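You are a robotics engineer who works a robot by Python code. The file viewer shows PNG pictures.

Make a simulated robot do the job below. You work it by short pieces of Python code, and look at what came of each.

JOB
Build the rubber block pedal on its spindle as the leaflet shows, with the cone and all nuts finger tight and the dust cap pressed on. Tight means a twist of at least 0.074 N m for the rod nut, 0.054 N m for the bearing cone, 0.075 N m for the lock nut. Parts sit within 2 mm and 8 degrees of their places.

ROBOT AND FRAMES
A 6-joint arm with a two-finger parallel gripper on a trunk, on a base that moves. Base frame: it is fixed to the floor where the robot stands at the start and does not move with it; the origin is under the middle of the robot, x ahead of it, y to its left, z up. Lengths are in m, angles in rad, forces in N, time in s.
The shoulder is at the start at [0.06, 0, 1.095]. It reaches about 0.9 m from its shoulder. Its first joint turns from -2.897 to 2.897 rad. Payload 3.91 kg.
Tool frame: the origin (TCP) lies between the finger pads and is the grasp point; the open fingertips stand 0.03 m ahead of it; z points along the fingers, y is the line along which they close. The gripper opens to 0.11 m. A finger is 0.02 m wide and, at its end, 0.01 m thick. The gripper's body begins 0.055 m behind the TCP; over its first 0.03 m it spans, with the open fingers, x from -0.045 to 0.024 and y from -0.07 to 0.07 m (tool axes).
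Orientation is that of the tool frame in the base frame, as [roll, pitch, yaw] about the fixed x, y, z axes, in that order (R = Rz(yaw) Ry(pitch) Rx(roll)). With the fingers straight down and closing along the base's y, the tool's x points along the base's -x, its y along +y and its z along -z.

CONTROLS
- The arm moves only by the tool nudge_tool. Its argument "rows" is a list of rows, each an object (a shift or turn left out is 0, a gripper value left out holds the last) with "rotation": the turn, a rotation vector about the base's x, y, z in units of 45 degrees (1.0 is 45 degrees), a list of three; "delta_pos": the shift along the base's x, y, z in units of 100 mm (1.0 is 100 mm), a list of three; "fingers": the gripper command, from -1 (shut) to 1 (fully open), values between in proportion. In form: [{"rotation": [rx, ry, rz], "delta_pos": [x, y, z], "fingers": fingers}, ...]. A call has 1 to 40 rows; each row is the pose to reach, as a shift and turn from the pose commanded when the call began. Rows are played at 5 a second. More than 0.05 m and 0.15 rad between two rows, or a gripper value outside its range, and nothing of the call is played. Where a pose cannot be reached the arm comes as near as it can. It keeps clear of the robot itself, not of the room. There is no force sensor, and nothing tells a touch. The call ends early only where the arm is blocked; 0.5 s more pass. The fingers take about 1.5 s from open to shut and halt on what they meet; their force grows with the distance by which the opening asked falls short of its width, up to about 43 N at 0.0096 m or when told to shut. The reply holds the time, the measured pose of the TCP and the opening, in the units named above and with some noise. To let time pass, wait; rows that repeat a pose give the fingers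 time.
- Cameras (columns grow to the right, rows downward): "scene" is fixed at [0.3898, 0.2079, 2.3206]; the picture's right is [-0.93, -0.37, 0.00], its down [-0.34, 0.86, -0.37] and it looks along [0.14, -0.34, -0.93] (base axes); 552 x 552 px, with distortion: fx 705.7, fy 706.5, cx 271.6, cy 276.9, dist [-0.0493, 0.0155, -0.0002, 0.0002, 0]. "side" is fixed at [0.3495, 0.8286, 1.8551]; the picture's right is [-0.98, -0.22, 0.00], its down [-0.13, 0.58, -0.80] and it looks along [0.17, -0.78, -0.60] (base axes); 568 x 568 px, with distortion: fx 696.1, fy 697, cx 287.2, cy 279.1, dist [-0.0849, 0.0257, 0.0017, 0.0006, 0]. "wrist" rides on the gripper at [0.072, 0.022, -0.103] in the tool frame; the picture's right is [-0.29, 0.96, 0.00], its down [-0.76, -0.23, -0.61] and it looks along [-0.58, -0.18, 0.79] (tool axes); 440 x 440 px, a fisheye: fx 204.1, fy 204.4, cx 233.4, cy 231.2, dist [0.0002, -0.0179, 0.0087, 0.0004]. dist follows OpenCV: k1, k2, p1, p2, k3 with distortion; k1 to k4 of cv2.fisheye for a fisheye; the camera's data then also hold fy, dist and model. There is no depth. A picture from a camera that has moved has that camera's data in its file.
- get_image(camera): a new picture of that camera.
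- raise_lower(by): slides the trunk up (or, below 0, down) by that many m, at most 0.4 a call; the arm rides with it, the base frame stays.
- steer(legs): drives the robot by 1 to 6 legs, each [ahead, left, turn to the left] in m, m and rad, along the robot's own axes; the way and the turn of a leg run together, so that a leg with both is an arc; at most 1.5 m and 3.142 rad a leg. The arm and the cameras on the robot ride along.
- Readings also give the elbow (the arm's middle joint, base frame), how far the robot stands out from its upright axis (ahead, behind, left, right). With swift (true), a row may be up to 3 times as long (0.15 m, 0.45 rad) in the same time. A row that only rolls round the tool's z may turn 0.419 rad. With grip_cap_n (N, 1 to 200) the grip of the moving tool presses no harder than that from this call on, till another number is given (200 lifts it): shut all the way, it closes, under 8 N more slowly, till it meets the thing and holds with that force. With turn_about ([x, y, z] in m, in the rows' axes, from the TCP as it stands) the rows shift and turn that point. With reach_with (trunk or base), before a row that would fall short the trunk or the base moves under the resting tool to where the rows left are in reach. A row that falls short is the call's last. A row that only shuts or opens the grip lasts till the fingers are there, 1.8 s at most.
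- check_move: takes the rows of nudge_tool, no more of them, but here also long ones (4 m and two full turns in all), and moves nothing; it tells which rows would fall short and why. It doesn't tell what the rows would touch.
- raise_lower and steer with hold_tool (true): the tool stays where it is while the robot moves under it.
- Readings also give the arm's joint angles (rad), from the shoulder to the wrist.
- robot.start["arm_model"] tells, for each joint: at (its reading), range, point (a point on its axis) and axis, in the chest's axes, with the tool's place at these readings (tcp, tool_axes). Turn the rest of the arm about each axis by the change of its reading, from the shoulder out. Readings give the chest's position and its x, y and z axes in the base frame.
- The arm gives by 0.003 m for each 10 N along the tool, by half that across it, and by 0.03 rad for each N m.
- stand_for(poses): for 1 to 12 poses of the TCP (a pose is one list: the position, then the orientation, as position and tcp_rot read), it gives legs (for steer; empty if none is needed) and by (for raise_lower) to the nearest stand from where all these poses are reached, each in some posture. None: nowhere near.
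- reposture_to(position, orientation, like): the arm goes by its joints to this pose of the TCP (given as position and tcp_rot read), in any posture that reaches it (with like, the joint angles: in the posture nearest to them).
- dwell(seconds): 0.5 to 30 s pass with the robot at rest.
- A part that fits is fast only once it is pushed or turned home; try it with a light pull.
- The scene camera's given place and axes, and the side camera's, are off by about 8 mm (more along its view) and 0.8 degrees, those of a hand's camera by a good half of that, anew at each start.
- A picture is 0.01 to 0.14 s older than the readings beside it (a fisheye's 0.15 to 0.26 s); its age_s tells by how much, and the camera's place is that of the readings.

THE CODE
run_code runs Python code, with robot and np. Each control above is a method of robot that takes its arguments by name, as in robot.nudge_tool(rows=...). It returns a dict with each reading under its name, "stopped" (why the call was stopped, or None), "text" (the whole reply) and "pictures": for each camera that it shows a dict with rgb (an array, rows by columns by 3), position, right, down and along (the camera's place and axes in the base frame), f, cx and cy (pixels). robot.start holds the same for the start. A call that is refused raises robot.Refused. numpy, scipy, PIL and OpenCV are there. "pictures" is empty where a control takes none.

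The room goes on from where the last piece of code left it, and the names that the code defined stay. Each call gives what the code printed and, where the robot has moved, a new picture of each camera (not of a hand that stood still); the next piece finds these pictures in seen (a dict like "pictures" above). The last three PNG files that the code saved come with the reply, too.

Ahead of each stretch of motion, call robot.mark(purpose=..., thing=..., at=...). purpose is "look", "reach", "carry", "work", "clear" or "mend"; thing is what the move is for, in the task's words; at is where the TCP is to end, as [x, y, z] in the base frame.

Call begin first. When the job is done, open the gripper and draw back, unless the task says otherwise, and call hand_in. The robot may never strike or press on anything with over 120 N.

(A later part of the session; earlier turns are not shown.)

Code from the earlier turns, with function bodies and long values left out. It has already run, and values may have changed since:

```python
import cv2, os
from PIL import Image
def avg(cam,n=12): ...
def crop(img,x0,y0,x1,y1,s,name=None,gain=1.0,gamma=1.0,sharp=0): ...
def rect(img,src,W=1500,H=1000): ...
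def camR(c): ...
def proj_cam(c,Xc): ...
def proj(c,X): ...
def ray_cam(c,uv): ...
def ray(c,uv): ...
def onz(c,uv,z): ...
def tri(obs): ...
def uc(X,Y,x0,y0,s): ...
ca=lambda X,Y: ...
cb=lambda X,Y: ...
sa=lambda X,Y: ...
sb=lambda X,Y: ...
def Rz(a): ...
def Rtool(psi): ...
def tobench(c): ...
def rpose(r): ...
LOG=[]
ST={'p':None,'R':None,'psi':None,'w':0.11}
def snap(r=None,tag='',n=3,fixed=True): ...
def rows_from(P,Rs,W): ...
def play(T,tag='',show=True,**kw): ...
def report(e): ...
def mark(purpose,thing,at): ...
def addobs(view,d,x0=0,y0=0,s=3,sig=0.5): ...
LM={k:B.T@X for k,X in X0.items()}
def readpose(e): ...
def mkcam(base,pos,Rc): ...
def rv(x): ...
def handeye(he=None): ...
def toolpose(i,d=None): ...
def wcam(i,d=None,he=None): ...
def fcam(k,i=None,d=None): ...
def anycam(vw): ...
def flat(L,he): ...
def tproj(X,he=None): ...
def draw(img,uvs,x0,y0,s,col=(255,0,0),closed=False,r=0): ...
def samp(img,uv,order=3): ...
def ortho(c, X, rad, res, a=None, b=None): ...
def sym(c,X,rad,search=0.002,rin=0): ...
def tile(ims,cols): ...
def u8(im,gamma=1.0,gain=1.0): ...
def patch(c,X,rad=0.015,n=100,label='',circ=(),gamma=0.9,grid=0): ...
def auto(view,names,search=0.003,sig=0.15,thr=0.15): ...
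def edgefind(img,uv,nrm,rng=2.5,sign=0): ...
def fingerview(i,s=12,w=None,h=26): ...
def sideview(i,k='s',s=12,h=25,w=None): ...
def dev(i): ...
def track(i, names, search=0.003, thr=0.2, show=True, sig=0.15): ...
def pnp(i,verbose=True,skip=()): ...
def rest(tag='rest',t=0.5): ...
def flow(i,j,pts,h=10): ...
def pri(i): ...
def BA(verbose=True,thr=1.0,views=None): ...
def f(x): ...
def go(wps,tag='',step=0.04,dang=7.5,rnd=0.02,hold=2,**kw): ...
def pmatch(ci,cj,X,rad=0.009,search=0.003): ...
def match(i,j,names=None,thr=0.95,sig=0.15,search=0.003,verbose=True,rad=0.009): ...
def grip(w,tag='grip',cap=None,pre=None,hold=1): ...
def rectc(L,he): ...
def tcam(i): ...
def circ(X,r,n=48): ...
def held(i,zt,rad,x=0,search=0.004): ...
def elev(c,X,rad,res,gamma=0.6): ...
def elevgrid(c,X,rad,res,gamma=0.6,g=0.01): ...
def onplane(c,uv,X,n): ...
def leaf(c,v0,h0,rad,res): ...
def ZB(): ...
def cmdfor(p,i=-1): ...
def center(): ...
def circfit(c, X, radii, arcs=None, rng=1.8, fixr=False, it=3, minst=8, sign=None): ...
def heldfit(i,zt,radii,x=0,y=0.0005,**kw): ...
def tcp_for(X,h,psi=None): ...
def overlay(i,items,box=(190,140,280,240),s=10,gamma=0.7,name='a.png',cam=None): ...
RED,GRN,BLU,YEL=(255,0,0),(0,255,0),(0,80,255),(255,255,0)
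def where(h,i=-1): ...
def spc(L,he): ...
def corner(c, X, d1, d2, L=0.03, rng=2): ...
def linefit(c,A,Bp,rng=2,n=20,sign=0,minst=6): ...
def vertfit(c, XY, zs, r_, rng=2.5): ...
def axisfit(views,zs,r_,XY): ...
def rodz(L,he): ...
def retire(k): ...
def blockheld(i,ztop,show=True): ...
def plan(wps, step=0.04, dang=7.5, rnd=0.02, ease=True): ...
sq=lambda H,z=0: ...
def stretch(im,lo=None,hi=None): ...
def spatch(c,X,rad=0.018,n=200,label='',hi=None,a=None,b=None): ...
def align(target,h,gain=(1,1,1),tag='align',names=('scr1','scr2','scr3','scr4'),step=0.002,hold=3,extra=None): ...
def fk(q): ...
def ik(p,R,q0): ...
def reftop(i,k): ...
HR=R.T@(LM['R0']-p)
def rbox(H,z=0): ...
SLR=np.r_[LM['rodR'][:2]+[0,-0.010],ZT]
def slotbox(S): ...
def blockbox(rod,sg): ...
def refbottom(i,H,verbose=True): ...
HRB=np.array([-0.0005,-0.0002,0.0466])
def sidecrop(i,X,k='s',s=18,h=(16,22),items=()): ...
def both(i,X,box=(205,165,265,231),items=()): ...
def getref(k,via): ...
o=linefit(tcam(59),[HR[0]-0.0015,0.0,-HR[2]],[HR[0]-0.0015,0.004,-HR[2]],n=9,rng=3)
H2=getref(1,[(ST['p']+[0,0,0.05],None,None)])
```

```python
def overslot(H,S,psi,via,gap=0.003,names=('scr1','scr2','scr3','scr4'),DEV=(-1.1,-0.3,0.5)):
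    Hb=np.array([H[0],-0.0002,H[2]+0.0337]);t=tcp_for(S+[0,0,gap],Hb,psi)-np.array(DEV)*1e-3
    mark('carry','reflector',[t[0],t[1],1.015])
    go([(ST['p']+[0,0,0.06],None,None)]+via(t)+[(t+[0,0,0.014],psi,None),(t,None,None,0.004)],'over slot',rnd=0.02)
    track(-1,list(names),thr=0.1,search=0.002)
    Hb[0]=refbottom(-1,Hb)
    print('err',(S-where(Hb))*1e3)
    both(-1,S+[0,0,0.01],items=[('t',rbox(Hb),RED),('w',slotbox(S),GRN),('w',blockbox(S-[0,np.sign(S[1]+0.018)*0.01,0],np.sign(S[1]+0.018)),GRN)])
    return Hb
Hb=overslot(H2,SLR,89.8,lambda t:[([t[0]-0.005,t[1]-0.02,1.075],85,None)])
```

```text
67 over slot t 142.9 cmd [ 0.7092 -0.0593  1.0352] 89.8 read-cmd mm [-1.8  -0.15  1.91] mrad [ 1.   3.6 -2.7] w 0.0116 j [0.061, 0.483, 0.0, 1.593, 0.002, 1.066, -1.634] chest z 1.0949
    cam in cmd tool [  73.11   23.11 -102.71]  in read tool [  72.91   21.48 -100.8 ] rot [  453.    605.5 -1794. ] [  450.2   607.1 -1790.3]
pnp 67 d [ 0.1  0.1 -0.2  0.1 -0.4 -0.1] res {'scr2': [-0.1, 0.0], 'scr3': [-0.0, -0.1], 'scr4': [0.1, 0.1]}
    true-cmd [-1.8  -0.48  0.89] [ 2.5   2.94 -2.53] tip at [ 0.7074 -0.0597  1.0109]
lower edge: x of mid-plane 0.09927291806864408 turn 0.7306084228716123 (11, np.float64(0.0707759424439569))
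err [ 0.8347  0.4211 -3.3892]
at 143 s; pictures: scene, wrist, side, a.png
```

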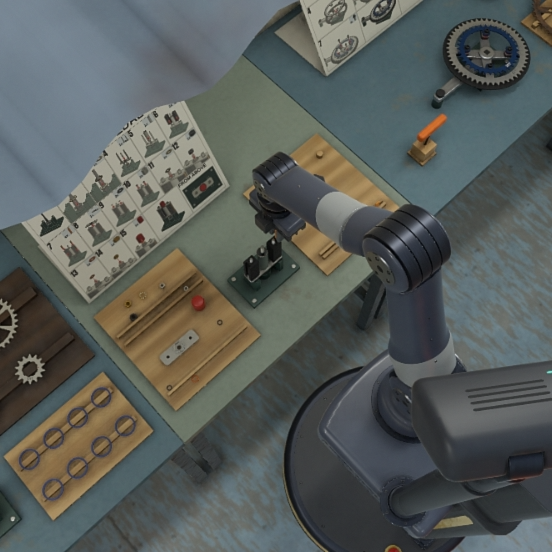

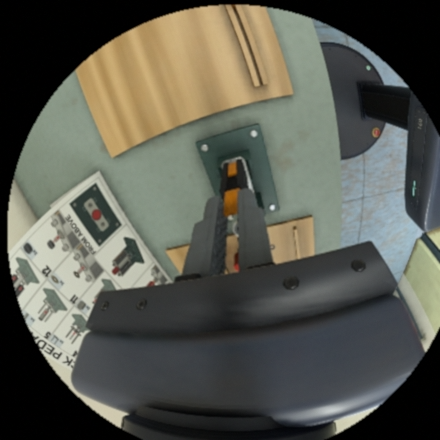

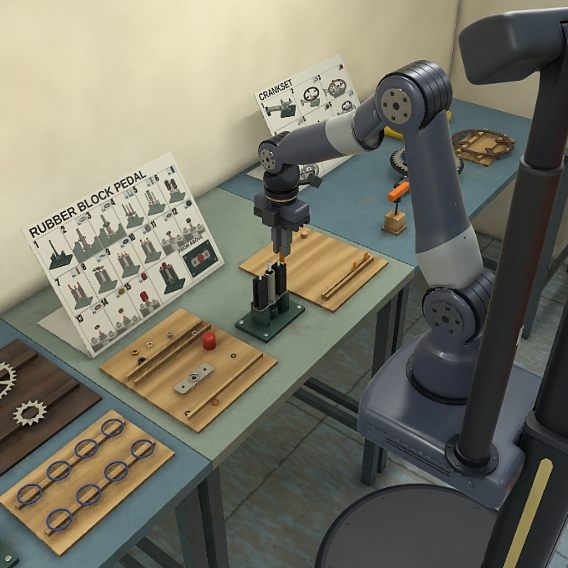

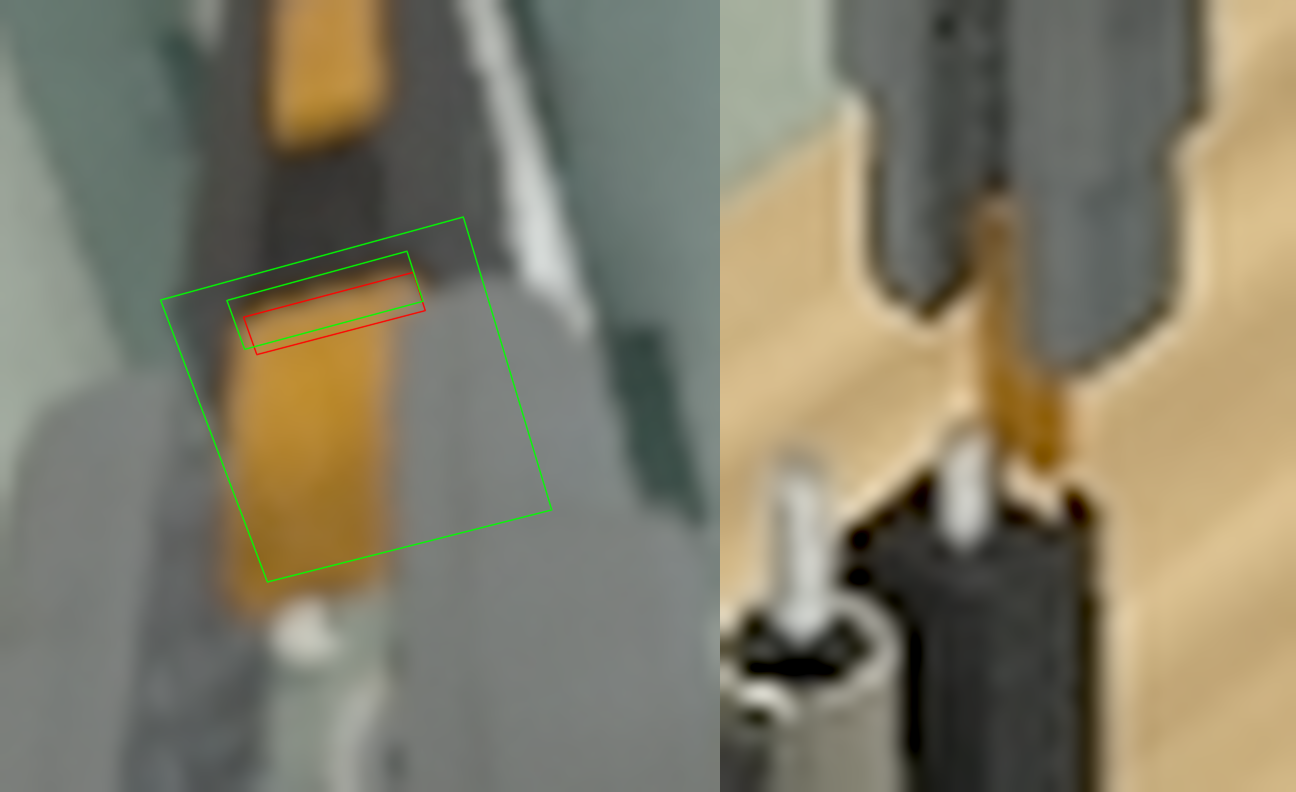

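```python
def servo(S,h,names,gap=0.0013,tol=0.00035,n=3,gain=0.75,fresh=None):
    for it in range(n):
        err=np.array(S)+[0,0,gap]-where(h)
        if np.abs(err[:2]).max()<tol and err[2]>-0.0035:break
        go([(ST['p']+err*[gain,gain,1],None,None)],'align',step=0.002,hold=2,show=False)
        track(-1,list(names),thr=0.1,search=0.0015)
        if fresh:fresh()
        print('  err',(np.array(S)-where(h))*1e3)
    return np.array(S)-where(h)
def lower(dz,S,h,names,tag='in',step=0.003,dxy=(0,0),hold=2):
    z0=where(h)[2]
    go([(ST['p']+[dxy[0],dxy[1],-dz],None,None)],tag,step=step,hold=hold,show=False)
    track(-1,list(names),thr=0.1,search=0.0015)
    got=z0-where(h)[2];print('  lowered',round(got*1e3,2),'of',round(dz*1e3,2),'err',(np.array(S)-where(h))*1e3);return got
N90=['scr2','scr3','scr4']
err=servo(SLR,Hb,N90)
got=lower(-err[2]+0.0035,SLR,Hb,N90,dxy=err[:2]*0.5)
refbottom(-1,Hb);both(-1,SLR+[0,0,0.01])
```

```text
pnp 68 d [-0.   0.7 -0.1  0.6 -0.3  1.3] res {'scr2': [0.0, -0.2], 'scr3': [0.1, 0.1], 'scr4': [-0.0, 0.1]}
    true-cmd [-0.95 -0.03  1.01] [ 2.74  2.57 -1.77] tip at [ 0.7089 -0.0589  1.0089]
  err [-0.654  -0.3569 -1.4248]
pnp 69 d [-0.1  0.1 -0.1 -0.3  0.1  0.4] res {'scr2': [-0.0, -0.1], 'scr3': [0.0, 0.0], 'scr4': [-0.0, 0.0]}
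    true-cmd [-1.76  0.87  0.27] [ 2.03  3.17 -2.41] tip at [ 0.7075 -0.0583  1.0081]
  err [ 0.6747 -0.96   -0.5588]
pnp 70 d [ 0.1 -0.1 -0.2 -0.1 -0.3 -0.2] res {'scr2': [-0.1, 0.0], 'scr3': [-0.1, -0.1], 'scr4': [0.1, 0.0]}
    true-cmd [-1.25 -0.75  0.89] [ 3.19  2.6  -2.95] tip at [ 0.7086 -0.0606  1.0094]
  err [-0.3745  1.3285 -1.9166]
pnp 71 d [ 0.   0.1 -0.3 -0.4 -0.3  0.7] res {'scr2': [-0.0, -0.1], 'scr3': [-0.0, 0.0], 'scr4': [0.0, 0.1]}
    true-cmd [-1.47 -0.78  4.15] [ 0.06 -1.86 -3.26] tip at [ 0.7083 -0.0601  1.0073]
  lowered 2.15 of 5.42 err [-0.172   0.839   0.2361]
lower edge: x of mid-plane 0.5689876628436307 turn -0.4630562824835193 (11, np.float64(0.08712901756173709))
at 147 s; pictures: scene, wrist, side, a.png
```

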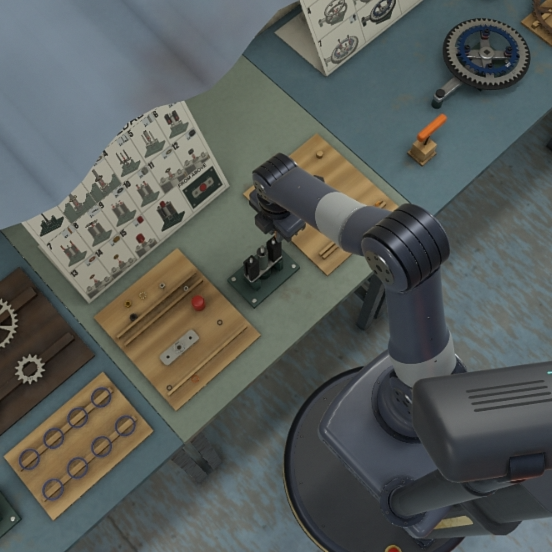

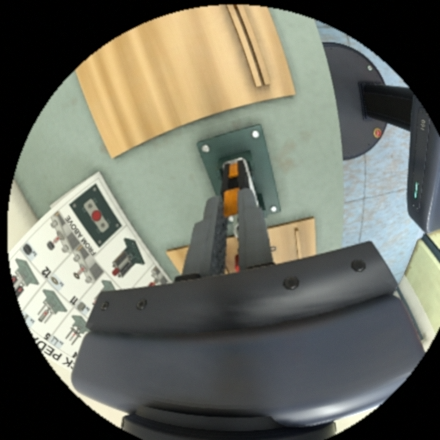

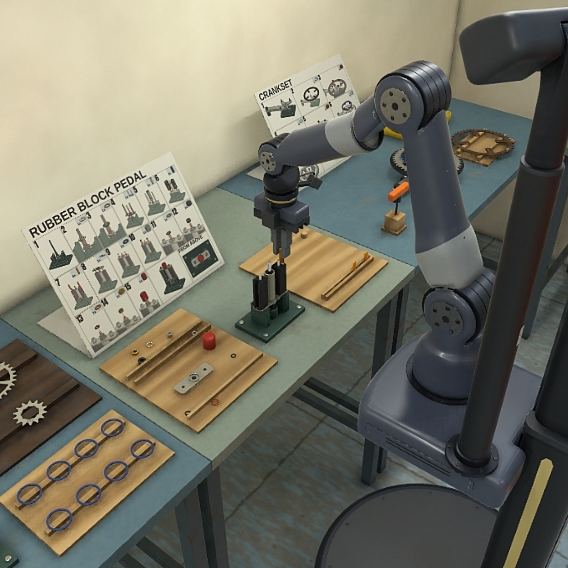

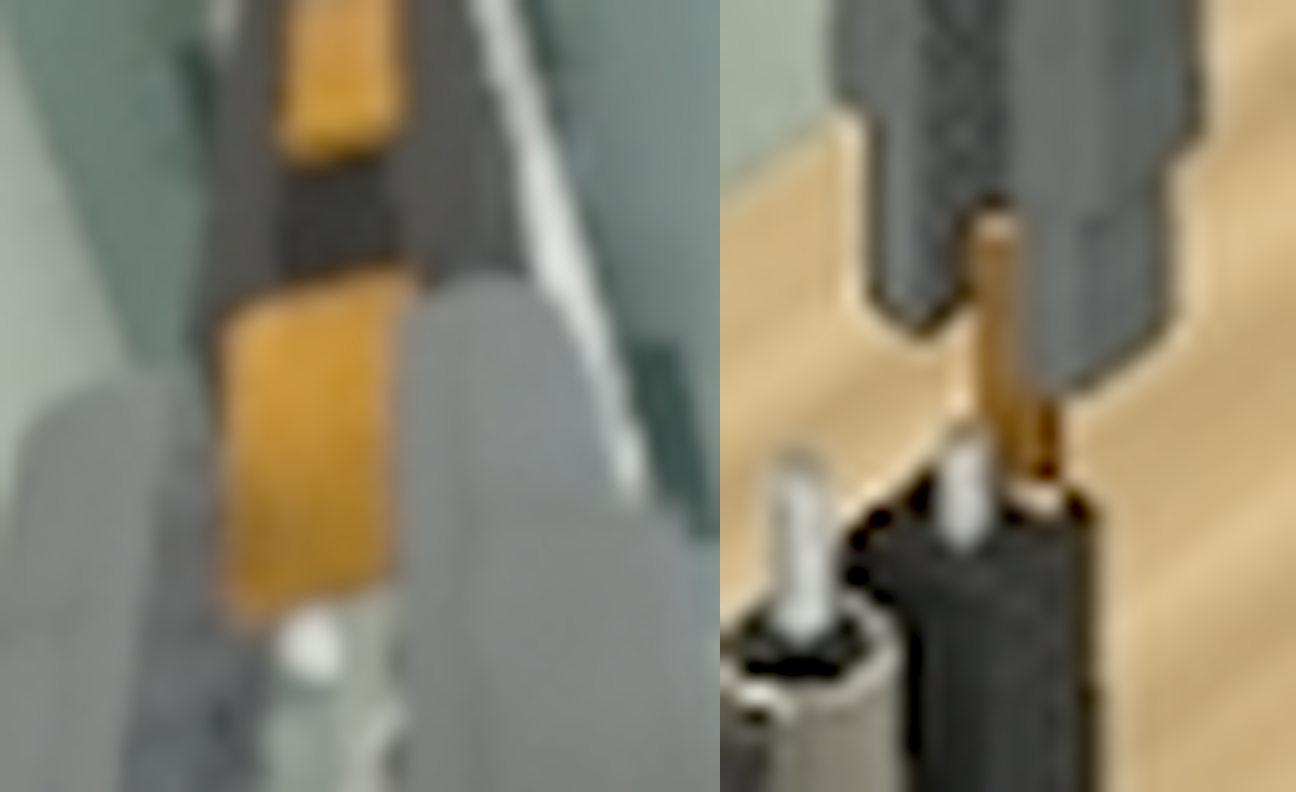

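```python
mark('mend','reflector',[0.7093,-0.059,1.02])
q=ST['p'].copy()
go([(q+[0,0,0.0030],None,None),(q+[0,0.0007,0.0030],None,None)],'ease',step=0.002,rnd=0,hold=2,show=False)
track(-1,N90,thr=0.1,search=0.0015);x=refbottom(-1,Hb)
print('err',(SLR-where(Hb))*1e3)
both(-1,SLR+[0,0,0.01],items=[('w',slotbox(SLR),GRN)])
```

```text
pnp 72 d [-0.3 -0.  -0.4 -0.7  0.4  0.9] res {'scr2': [-0.1, -0.1], 'scr3': [-0.0, -0.1], 'scr4': [0.1, 0.1]}
    true-cmd [-1.21 -1.37  1.35] [ 0.46  2.29 -2.92] tip at [ 0.7084 -0.0599  1.0075]
lower edge: x of mid-plane 0.5873709109399268 turn -0.36173291061636165 (11, np.float64(0.06525411276036498))
err [-0.2336  0.7086  0.0373]
at 148 s; pictures: scene, wrist, side, a.png
```

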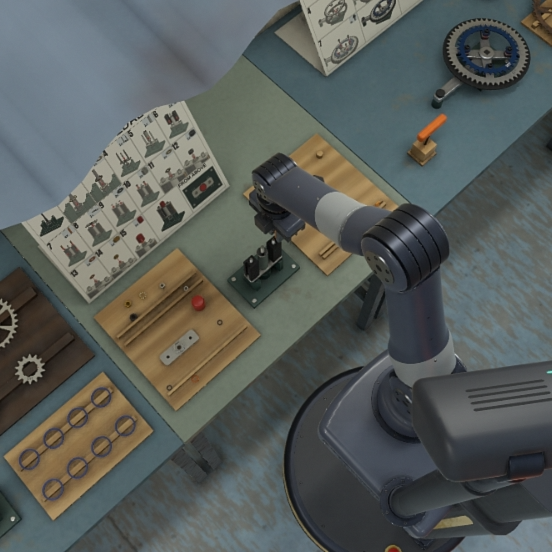

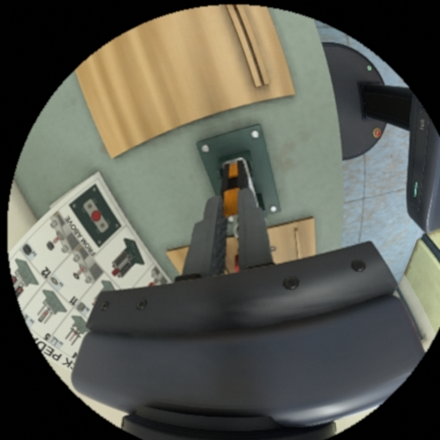

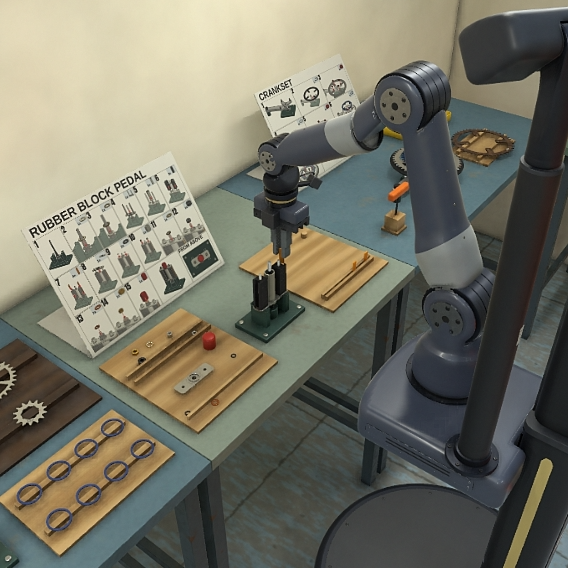

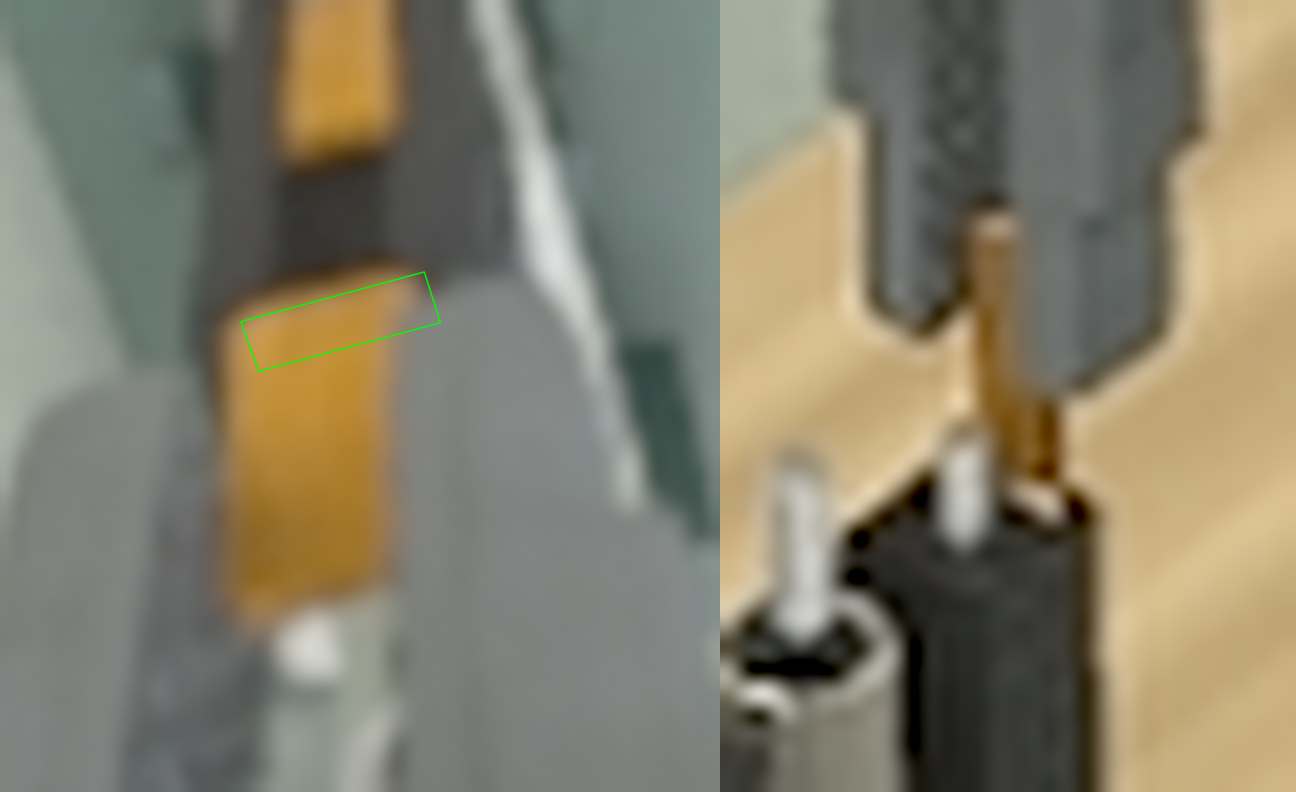

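```python
Hb[0]=x
go([(ST['p']+[-0.0001,0,0.0016],None,None)],'free',step=0.002,hold=2,show=False)
track(-1,N90,thr=0.1,search=0.0015);x=refbottom(-1,Hb)
print('err',(SLR-where(Hb))*1e3)
both(-1,SLR+[0,0,0.01],items=[('w',slotbox(SLR),GRN)])
```

```text
pnp 73 d [ 0.1  0.5 -0.7  0.1 -0.7  0.4] res {'scr2': [-0.1, -0.2], 'scr3': [-0.1, 0.1], 'scr4': [0.1, 0.1]}
    true-cmd [-1.95  0.01  0.38] [ 3.38  2.49 -2.89] tip at [ 0.7076 -0.0585  1.0081]
lower edge: x of mid-plane 0.614282281909369 turn -0.7916726531285049 (11, np.float64(0.07468832910385913))
err [ 0.6174 -0.3184 -0.5863]
at 150 s; pictures: scene, wrist, side, a.png
```

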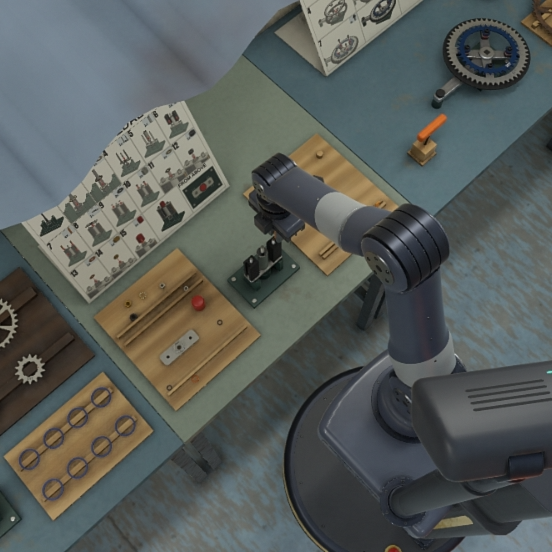

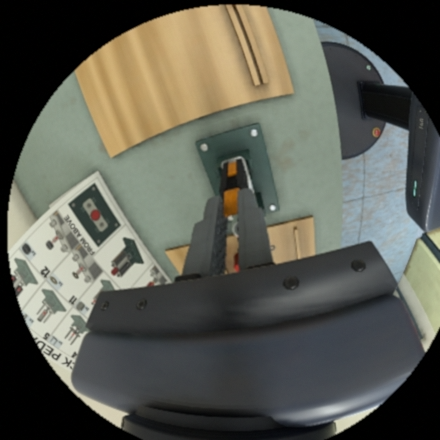

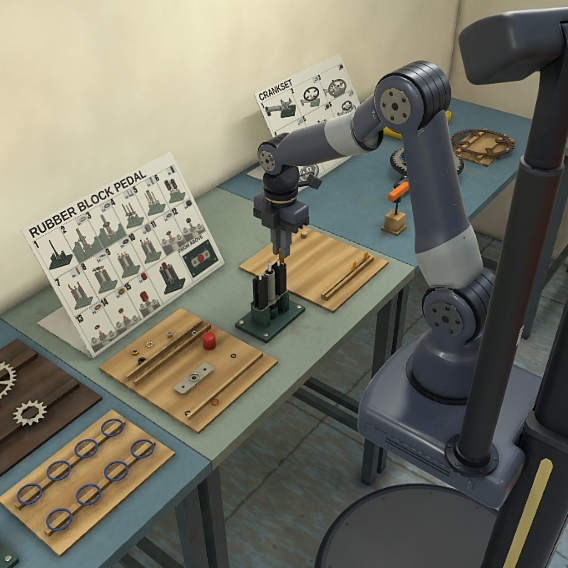

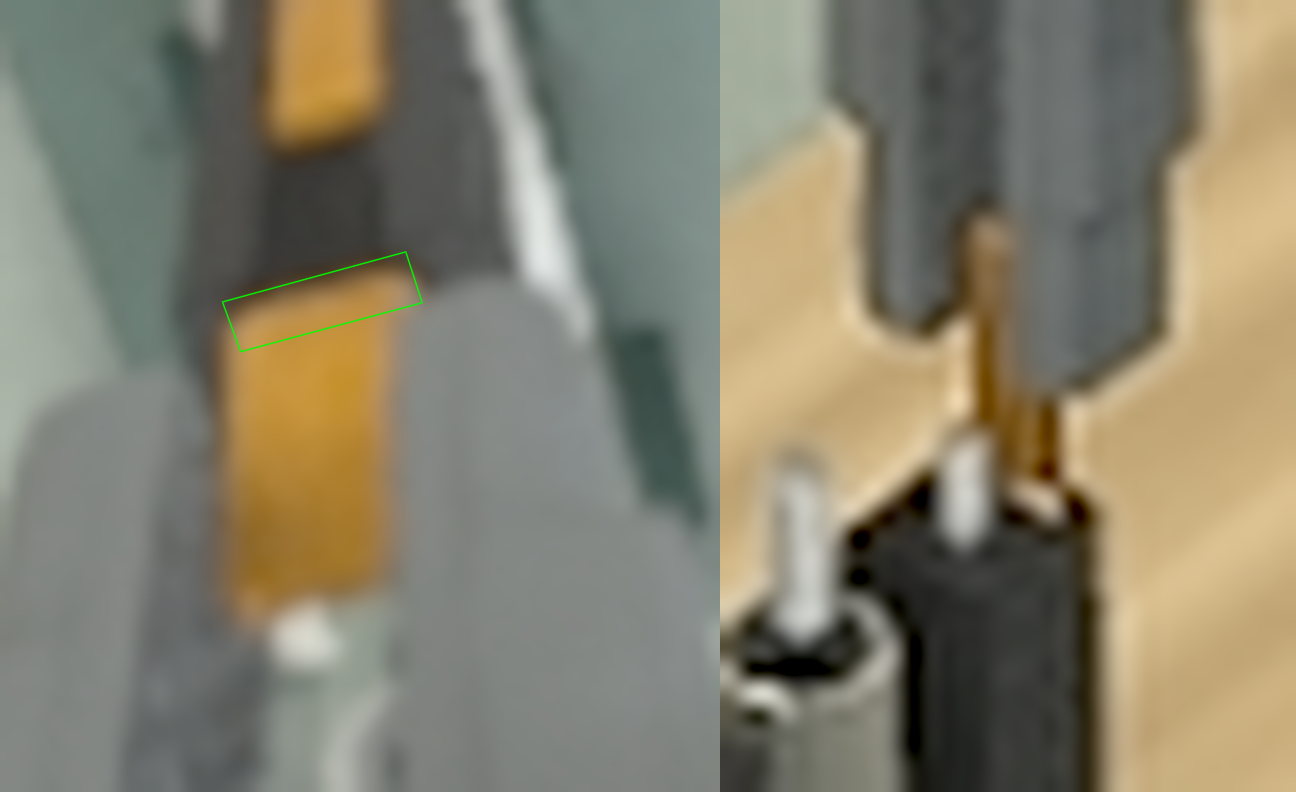

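```python
mark('carry','reflector',[0.7093,-0.059,1.017])
got=lower(0.0035,SLR,Hb,N90,step=0.004)
if got>0.0026:
    got=lower(0.006,SLR,Hb,N90,step=0.004)
refbottom(-1,Hb);both(-1,SLR+[0,0,0.01])
```

```text
pnp 74 d [ 0.1  0.8 -0.3  1.2 -0.6  0.1] res {'scr2': [-0.1, -0.0], 'scr3': [-0.1, -0.1], 'scr4': [0.2, 0.2]}
    true-cmd [-1.96 -1.15  0.98] [ 3.65  2.37 -3.79] tip at [ 0.7076 -0.0596  1.0052]
  lowered 2.89 of 3.5 err [0.6185 0.8372 2.308 ]
pnp 75 d [ 0.2 -0.5 -0.6 -1.8 -0.8  0.1] res {'scr2': [-0.1, -0.1], 'scr3': [-0.1, -0.1], 'scr4': [0.1, 0.1]}
    true-cmd [-2.34 -0.27  0.92] [ 1.67  1.05 -3.34] tip at [ 0.7072 -0.0588  0.9991]
  lowered 6.06 of 6.0 err [0.9342 0.0424 8.3683]
lower edge: x of mid-plane 0.6105707721381531 turn 0.8905989526601888 (10, np.float64(0.05881549481936216))
at 152 s; pictures: scene, wrist, side, a.png
```

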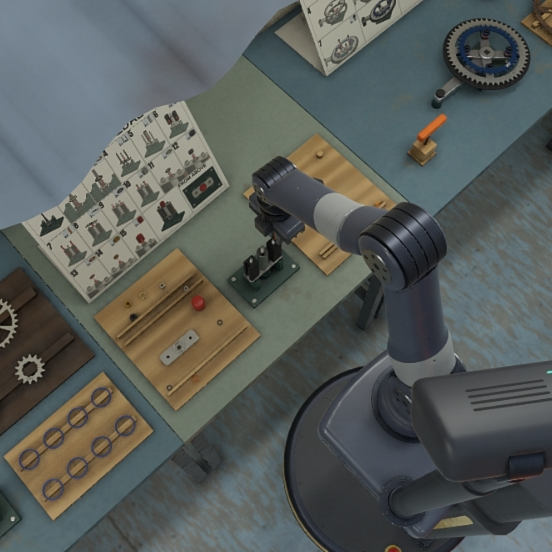

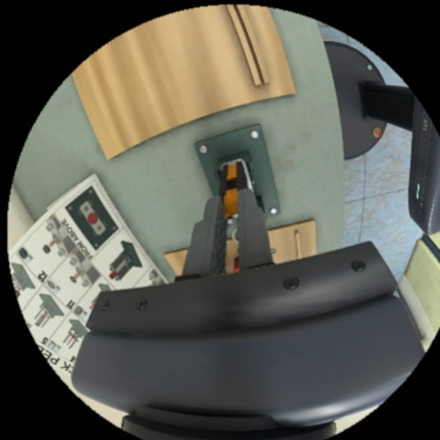

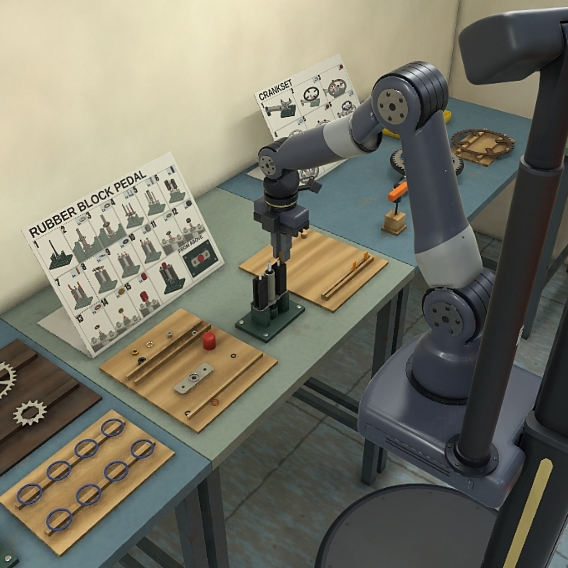

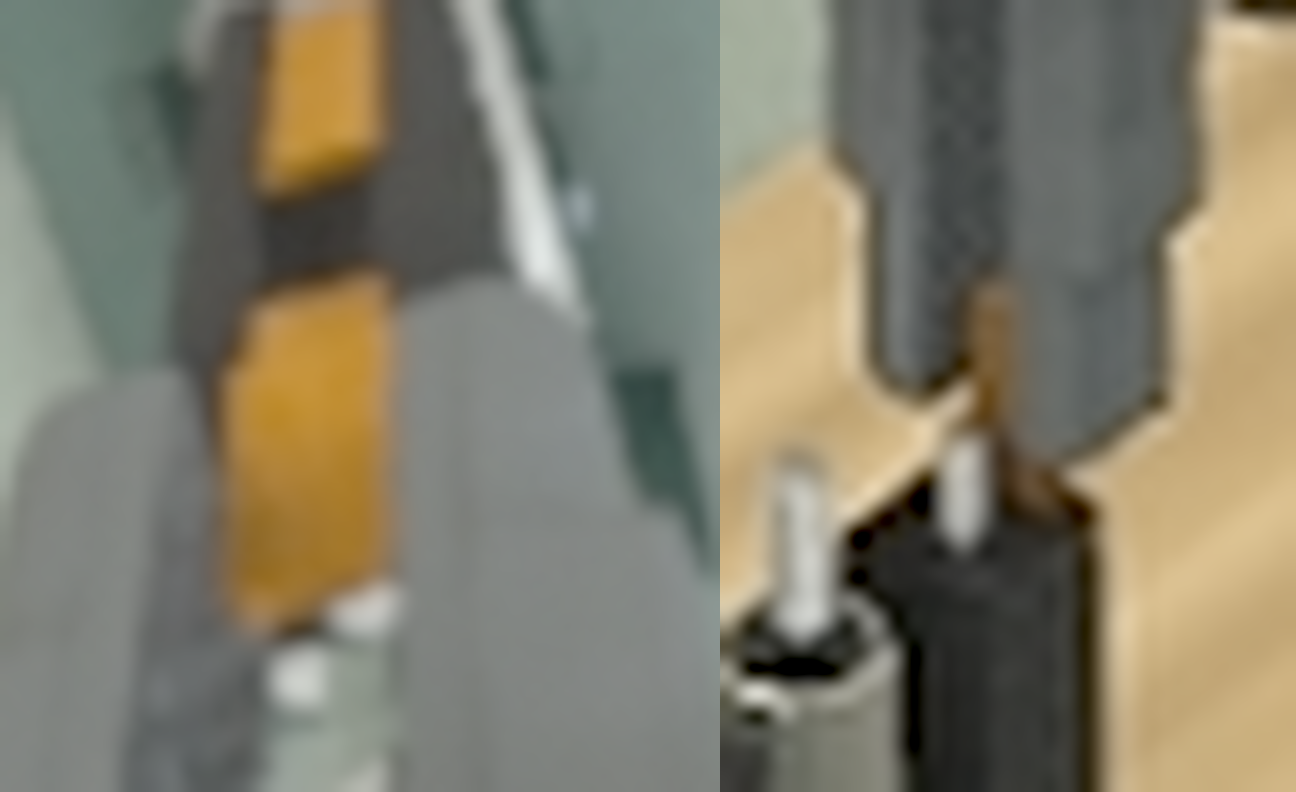

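```python
e=go([(ST['p']+[0.0003,0,-0.008],None,None)],'ref deep',step=0.006,hold=0)
mark('clear','reflector',[0.7093,-0.0597,1.05])
e=grip(0.020,'ref release',hold=3)
track(-1,N90,thr=0.1,search=0.0015)
both(-1,SLR+[0,0,0.0],box=(195,150,270,231),items=[('w',slotbox(SLR),GRN)])
def slotelev(i,S):
    c=wcam(i%len(LOG));sg=np.sign(S[1]+0.018);X=np.r_[S[0],S[1]+sg*0.0015,0.95]
    im=u8(ortho(c,X,(0.016,0.048),0.00012,a=[sg,0,0],b=[0,0,-1]),0.7);h,w=im.shape[:2]
    for z in np.arange(0.91,0.995,0.01):
        y=int(h//2-(z-0.95)/0.00012);cv2.line(im,(0,y),(20,y),RED,1);cv2.putText(im,f'{z:.2f}',(22,y+4),0,0.45,RED,1)
    return im
Image.fromarray(np.hstack([slotelev(-1,SLR),slotelev(67,SLR)])).save('b.png')
```

```text
76 ref deep t 153.1 cmd [ 0.7099 -0.0586  1.0154] 89.8 read-cmd mm [-0.81  0.37  0.8 ] mrad [ 2.   2.6 -4.7] w 0.0116 j [0.059, 0.517, 0.0, 1.614, 0.002, 1.012, -1.632] chest z 1.0935
    cam in cmd tool [  72.95   23.83 -103.2 ]  in read tool [  73.22   22.94 -102.49] rot [  454.5   605.1 -1794.9] [  452.    604.4 -1789.7]
77 ref release t 154.2 cmd [ 0.7099 -0.0586  1.0154] 89.8 read-cmd mm [-0.77  0.06  0.4 ] mrad [ 2.   2.6 -4.7] w 0.0204 j [0.061, 0.518, 0.0, 1.614, 0.002, 1.012, -1.632] chest z 1.0935
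    cam in cmd tool [  73.22   23.7  -102.8 ]  in read tool [  73.18   22.85 -102.49] rot [  454.5   604.2 -1795.2] [  452.    603.5 -1790.1]
pnp 77 d [-0.1 -0.3 -0.2 -0.3  0.4 -0. ] res {'scr2': [0.0, 0.0], 'scr3': [-0.1, -0.0], 'scr4': [0.1, -0.1]}
    true-cmd [-1.75 -0.81  0.18] [ 2.73  4.23 -3.73] tip at [ 0.708  -0.0593  0.9904]
at 154 s; pictures: scene, wrist, side, a.png, b.png
```

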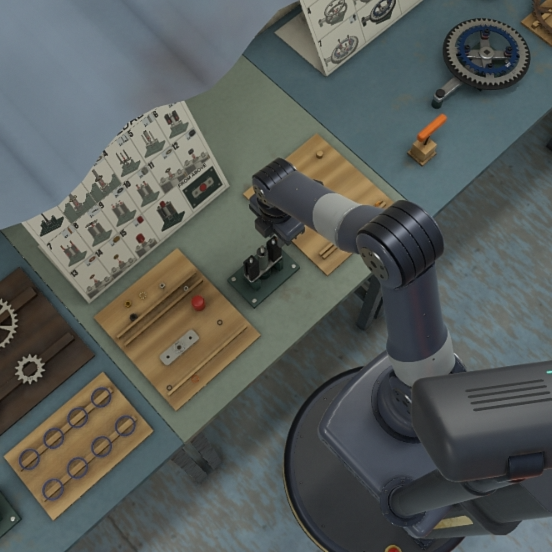

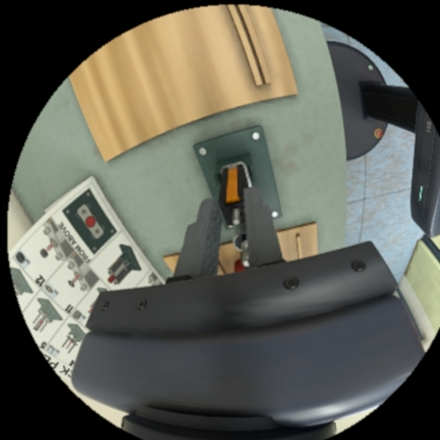

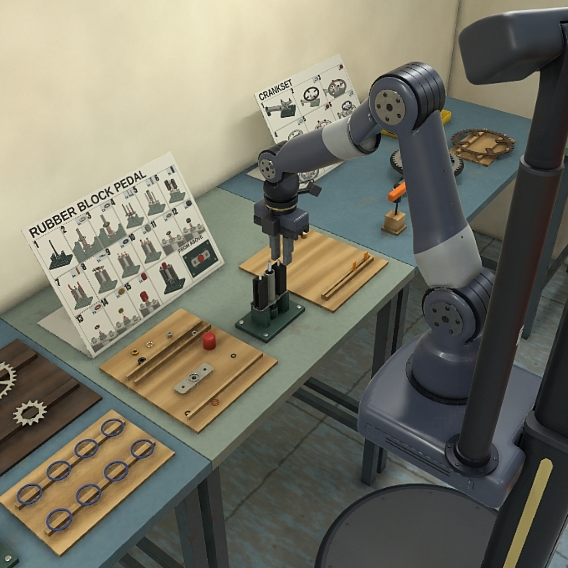

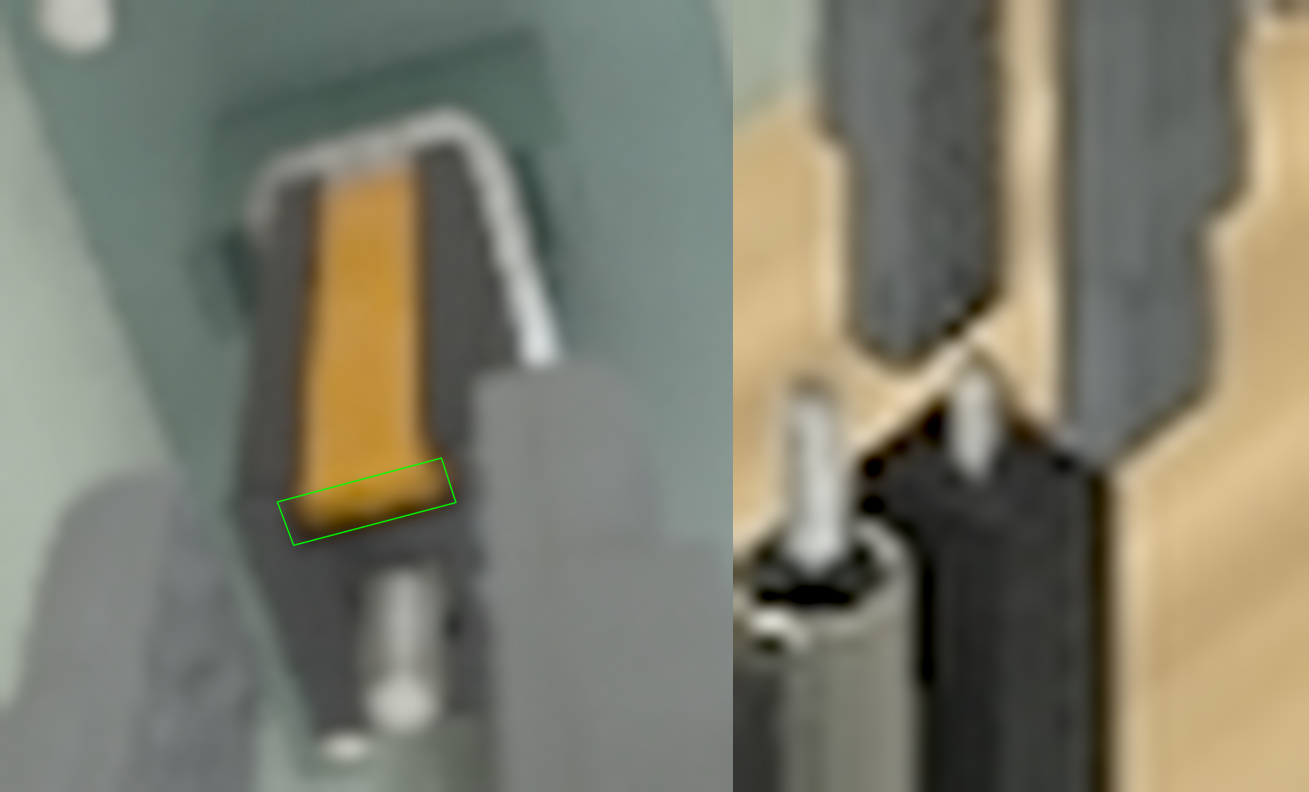

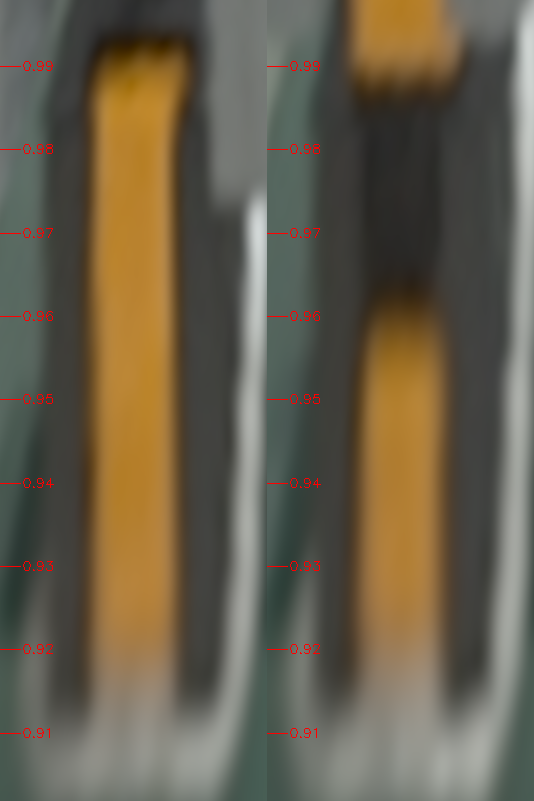

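```python
import inspect
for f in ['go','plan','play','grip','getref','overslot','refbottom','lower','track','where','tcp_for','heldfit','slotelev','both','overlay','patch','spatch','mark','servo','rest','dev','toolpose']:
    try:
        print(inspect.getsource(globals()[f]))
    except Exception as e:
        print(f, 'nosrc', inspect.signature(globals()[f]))
print(ST)
print({k:np.round(v,4).tolist() for k,v in LM.items()})
```

```text
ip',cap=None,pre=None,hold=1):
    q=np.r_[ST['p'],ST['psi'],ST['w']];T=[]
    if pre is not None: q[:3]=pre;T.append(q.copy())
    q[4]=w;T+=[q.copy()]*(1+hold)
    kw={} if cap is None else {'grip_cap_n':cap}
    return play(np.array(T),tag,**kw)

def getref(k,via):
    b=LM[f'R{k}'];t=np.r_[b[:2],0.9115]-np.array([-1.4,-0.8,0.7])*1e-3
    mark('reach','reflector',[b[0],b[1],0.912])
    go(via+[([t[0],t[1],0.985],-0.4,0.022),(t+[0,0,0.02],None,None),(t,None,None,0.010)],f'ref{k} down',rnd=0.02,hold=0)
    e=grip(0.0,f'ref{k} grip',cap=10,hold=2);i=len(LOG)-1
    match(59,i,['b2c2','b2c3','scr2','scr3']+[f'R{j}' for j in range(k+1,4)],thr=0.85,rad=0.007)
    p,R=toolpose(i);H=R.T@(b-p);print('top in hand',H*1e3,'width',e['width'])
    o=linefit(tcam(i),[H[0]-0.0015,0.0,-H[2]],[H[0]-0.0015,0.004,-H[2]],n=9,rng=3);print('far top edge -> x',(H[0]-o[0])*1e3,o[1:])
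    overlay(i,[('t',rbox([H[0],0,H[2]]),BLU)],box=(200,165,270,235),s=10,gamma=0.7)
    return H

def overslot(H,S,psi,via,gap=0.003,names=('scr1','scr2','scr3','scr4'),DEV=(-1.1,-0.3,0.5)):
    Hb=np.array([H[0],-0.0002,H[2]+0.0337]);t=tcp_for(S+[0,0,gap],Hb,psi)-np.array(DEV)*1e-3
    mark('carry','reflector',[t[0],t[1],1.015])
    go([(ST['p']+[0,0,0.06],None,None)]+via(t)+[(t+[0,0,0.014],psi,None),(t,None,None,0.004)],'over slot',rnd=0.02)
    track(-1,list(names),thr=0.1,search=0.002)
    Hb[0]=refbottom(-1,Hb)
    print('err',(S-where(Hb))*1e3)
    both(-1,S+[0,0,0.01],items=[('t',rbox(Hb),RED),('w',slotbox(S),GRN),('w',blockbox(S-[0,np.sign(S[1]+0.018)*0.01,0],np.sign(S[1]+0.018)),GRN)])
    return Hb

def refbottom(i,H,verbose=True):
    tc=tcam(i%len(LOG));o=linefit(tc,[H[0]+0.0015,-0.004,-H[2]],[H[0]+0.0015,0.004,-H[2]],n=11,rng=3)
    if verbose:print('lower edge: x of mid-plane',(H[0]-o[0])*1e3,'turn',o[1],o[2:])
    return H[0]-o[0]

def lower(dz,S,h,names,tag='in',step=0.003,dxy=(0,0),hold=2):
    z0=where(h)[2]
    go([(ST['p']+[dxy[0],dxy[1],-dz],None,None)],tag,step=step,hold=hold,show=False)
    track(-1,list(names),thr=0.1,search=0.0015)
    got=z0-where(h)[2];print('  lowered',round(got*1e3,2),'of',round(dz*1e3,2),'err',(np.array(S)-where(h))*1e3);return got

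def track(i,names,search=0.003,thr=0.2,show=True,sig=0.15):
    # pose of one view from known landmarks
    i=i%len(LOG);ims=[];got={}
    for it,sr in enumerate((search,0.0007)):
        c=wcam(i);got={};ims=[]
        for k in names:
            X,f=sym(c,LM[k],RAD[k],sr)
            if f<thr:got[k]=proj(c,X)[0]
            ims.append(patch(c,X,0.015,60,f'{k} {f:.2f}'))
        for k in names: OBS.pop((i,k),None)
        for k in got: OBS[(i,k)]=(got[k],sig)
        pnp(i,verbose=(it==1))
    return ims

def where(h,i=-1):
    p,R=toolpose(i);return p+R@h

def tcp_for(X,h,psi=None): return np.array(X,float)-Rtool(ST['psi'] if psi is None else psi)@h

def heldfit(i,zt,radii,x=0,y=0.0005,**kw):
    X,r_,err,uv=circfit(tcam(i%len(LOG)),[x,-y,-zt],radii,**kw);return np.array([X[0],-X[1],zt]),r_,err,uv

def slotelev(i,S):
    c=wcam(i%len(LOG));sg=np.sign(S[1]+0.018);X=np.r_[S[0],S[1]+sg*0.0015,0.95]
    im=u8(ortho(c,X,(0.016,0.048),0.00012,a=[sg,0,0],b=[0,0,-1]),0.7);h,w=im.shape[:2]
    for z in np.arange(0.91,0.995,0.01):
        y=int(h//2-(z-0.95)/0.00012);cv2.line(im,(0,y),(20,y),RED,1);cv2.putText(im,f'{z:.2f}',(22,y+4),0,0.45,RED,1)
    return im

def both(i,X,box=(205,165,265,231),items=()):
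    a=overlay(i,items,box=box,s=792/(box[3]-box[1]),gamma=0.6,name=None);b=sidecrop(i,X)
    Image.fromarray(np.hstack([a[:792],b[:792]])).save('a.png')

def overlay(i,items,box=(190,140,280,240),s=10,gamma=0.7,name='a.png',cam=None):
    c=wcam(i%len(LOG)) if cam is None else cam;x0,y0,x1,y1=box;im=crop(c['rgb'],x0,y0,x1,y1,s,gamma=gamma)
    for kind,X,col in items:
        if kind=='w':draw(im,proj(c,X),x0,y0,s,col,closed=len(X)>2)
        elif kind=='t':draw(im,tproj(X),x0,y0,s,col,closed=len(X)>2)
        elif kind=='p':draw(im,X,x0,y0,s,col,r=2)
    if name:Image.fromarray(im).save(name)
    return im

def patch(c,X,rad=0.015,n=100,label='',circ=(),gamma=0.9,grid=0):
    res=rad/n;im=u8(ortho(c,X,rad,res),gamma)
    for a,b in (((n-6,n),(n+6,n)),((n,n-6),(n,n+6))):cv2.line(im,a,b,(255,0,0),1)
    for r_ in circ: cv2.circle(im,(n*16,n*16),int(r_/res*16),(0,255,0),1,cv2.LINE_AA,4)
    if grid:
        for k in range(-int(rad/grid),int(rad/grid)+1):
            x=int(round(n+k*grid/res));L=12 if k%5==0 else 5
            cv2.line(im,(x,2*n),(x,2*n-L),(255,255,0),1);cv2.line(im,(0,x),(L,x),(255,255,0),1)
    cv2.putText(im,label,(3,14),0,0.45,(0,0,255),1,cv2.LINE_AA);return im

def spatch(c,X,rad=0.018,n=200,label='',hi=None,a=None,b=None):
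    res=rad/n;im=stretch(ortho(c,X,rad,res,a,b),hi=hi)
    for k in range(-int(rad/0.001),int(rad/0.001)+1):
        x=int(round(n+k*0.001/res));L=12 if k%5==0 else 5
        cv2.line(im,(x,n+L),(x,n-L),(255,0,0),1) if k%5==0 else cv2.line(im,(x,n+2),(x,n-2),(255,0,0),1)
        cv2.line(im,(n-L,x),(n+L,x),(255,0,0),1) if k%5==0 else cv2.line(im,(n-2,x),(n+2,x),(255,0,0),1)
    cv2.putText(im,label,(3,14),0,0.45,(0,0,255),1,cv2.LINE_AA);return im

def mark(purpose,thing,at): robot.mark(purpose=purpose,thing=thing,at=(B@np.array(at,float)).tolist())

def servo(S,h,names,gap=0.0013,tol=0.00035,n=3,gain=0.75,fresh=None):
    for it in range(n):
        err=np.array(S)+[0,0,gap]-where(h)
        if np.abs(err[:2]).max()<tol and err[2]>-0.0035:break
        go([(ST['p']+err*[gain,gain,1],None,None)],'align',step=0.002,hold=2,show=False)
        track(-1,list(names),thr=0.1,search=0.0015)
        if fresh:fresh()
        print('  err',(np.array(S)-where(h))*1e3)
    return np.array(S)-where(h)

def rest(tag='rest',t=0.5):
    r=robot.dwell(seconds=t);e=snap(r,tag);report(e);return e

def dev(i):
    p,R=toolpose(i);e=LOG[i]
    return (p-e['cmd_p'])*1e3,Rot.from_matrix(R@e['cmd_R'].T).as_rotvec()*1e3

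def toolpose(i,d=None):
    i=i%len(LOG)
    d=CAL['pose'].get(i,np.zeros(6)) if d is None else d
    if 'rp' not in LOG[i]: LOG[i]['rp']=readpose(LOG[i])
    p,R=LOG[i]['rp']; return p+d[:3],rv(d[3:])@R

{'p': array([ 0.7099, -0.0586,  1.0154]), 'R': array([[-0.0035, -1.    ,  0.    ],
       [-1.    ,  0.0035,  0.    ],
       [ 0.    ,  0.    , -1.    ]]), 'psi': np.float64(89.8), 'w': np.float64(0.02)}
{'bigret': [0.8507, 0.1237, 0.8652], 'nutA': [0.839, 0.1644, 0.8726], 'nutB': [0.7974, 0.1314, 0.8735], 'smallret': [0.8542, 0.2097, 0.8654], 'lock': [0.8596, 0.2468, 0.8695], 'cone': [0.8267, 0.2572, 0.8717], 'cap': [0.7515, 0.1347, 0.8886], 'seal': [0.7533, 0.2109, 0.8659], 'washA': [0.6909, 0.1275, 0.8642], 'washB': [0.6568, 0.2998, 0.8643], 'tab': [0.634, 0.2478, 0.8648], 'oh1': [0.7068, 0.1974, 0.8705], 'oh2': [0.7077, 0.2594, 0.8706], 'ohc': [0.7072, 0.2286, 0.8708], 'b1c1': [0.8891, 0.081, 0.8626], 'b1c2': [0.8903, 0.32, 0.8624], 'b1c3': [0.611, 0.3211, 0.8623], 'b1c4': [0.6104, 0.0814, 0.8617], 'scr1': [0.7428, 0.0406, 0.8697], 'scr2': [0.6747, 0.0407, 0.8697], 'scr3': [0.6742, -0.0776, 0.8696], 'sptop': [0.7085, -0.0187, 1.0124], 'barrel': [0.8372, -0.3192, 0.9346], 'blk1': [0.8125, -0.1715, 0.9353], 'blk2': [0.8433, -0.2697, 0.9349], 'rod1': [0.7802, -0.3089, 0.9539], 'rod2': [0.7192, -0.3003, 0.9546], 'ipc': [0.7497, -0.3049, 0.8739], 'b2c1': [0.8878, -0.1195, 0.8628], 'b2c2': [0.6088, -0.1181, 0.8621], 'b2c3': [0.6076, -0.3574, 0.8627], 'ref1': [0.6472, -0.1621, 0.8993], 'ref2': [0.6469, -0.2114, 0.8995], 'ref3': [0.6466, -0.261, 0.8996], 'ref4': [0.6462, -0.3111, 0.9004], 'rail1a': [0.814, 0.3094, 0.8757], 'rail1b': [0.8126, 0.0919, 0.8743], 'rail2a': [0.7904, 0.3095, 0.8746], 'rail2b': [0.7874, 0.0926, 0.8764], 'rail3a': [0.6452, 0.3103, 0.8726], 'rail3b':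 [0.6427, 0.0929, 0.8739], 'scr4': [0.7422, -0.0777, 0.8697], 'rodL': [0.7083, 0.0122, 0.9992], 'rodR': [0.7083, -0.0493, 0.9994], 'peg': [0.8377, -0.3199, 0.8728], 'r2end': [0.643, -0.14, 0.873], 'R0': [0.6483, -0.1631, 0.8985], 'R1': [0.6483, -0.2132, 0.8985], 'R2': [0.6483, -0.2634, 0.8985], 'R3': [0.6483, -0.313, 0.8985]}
at 154 s; pictures: none, as the robot has not moved
```

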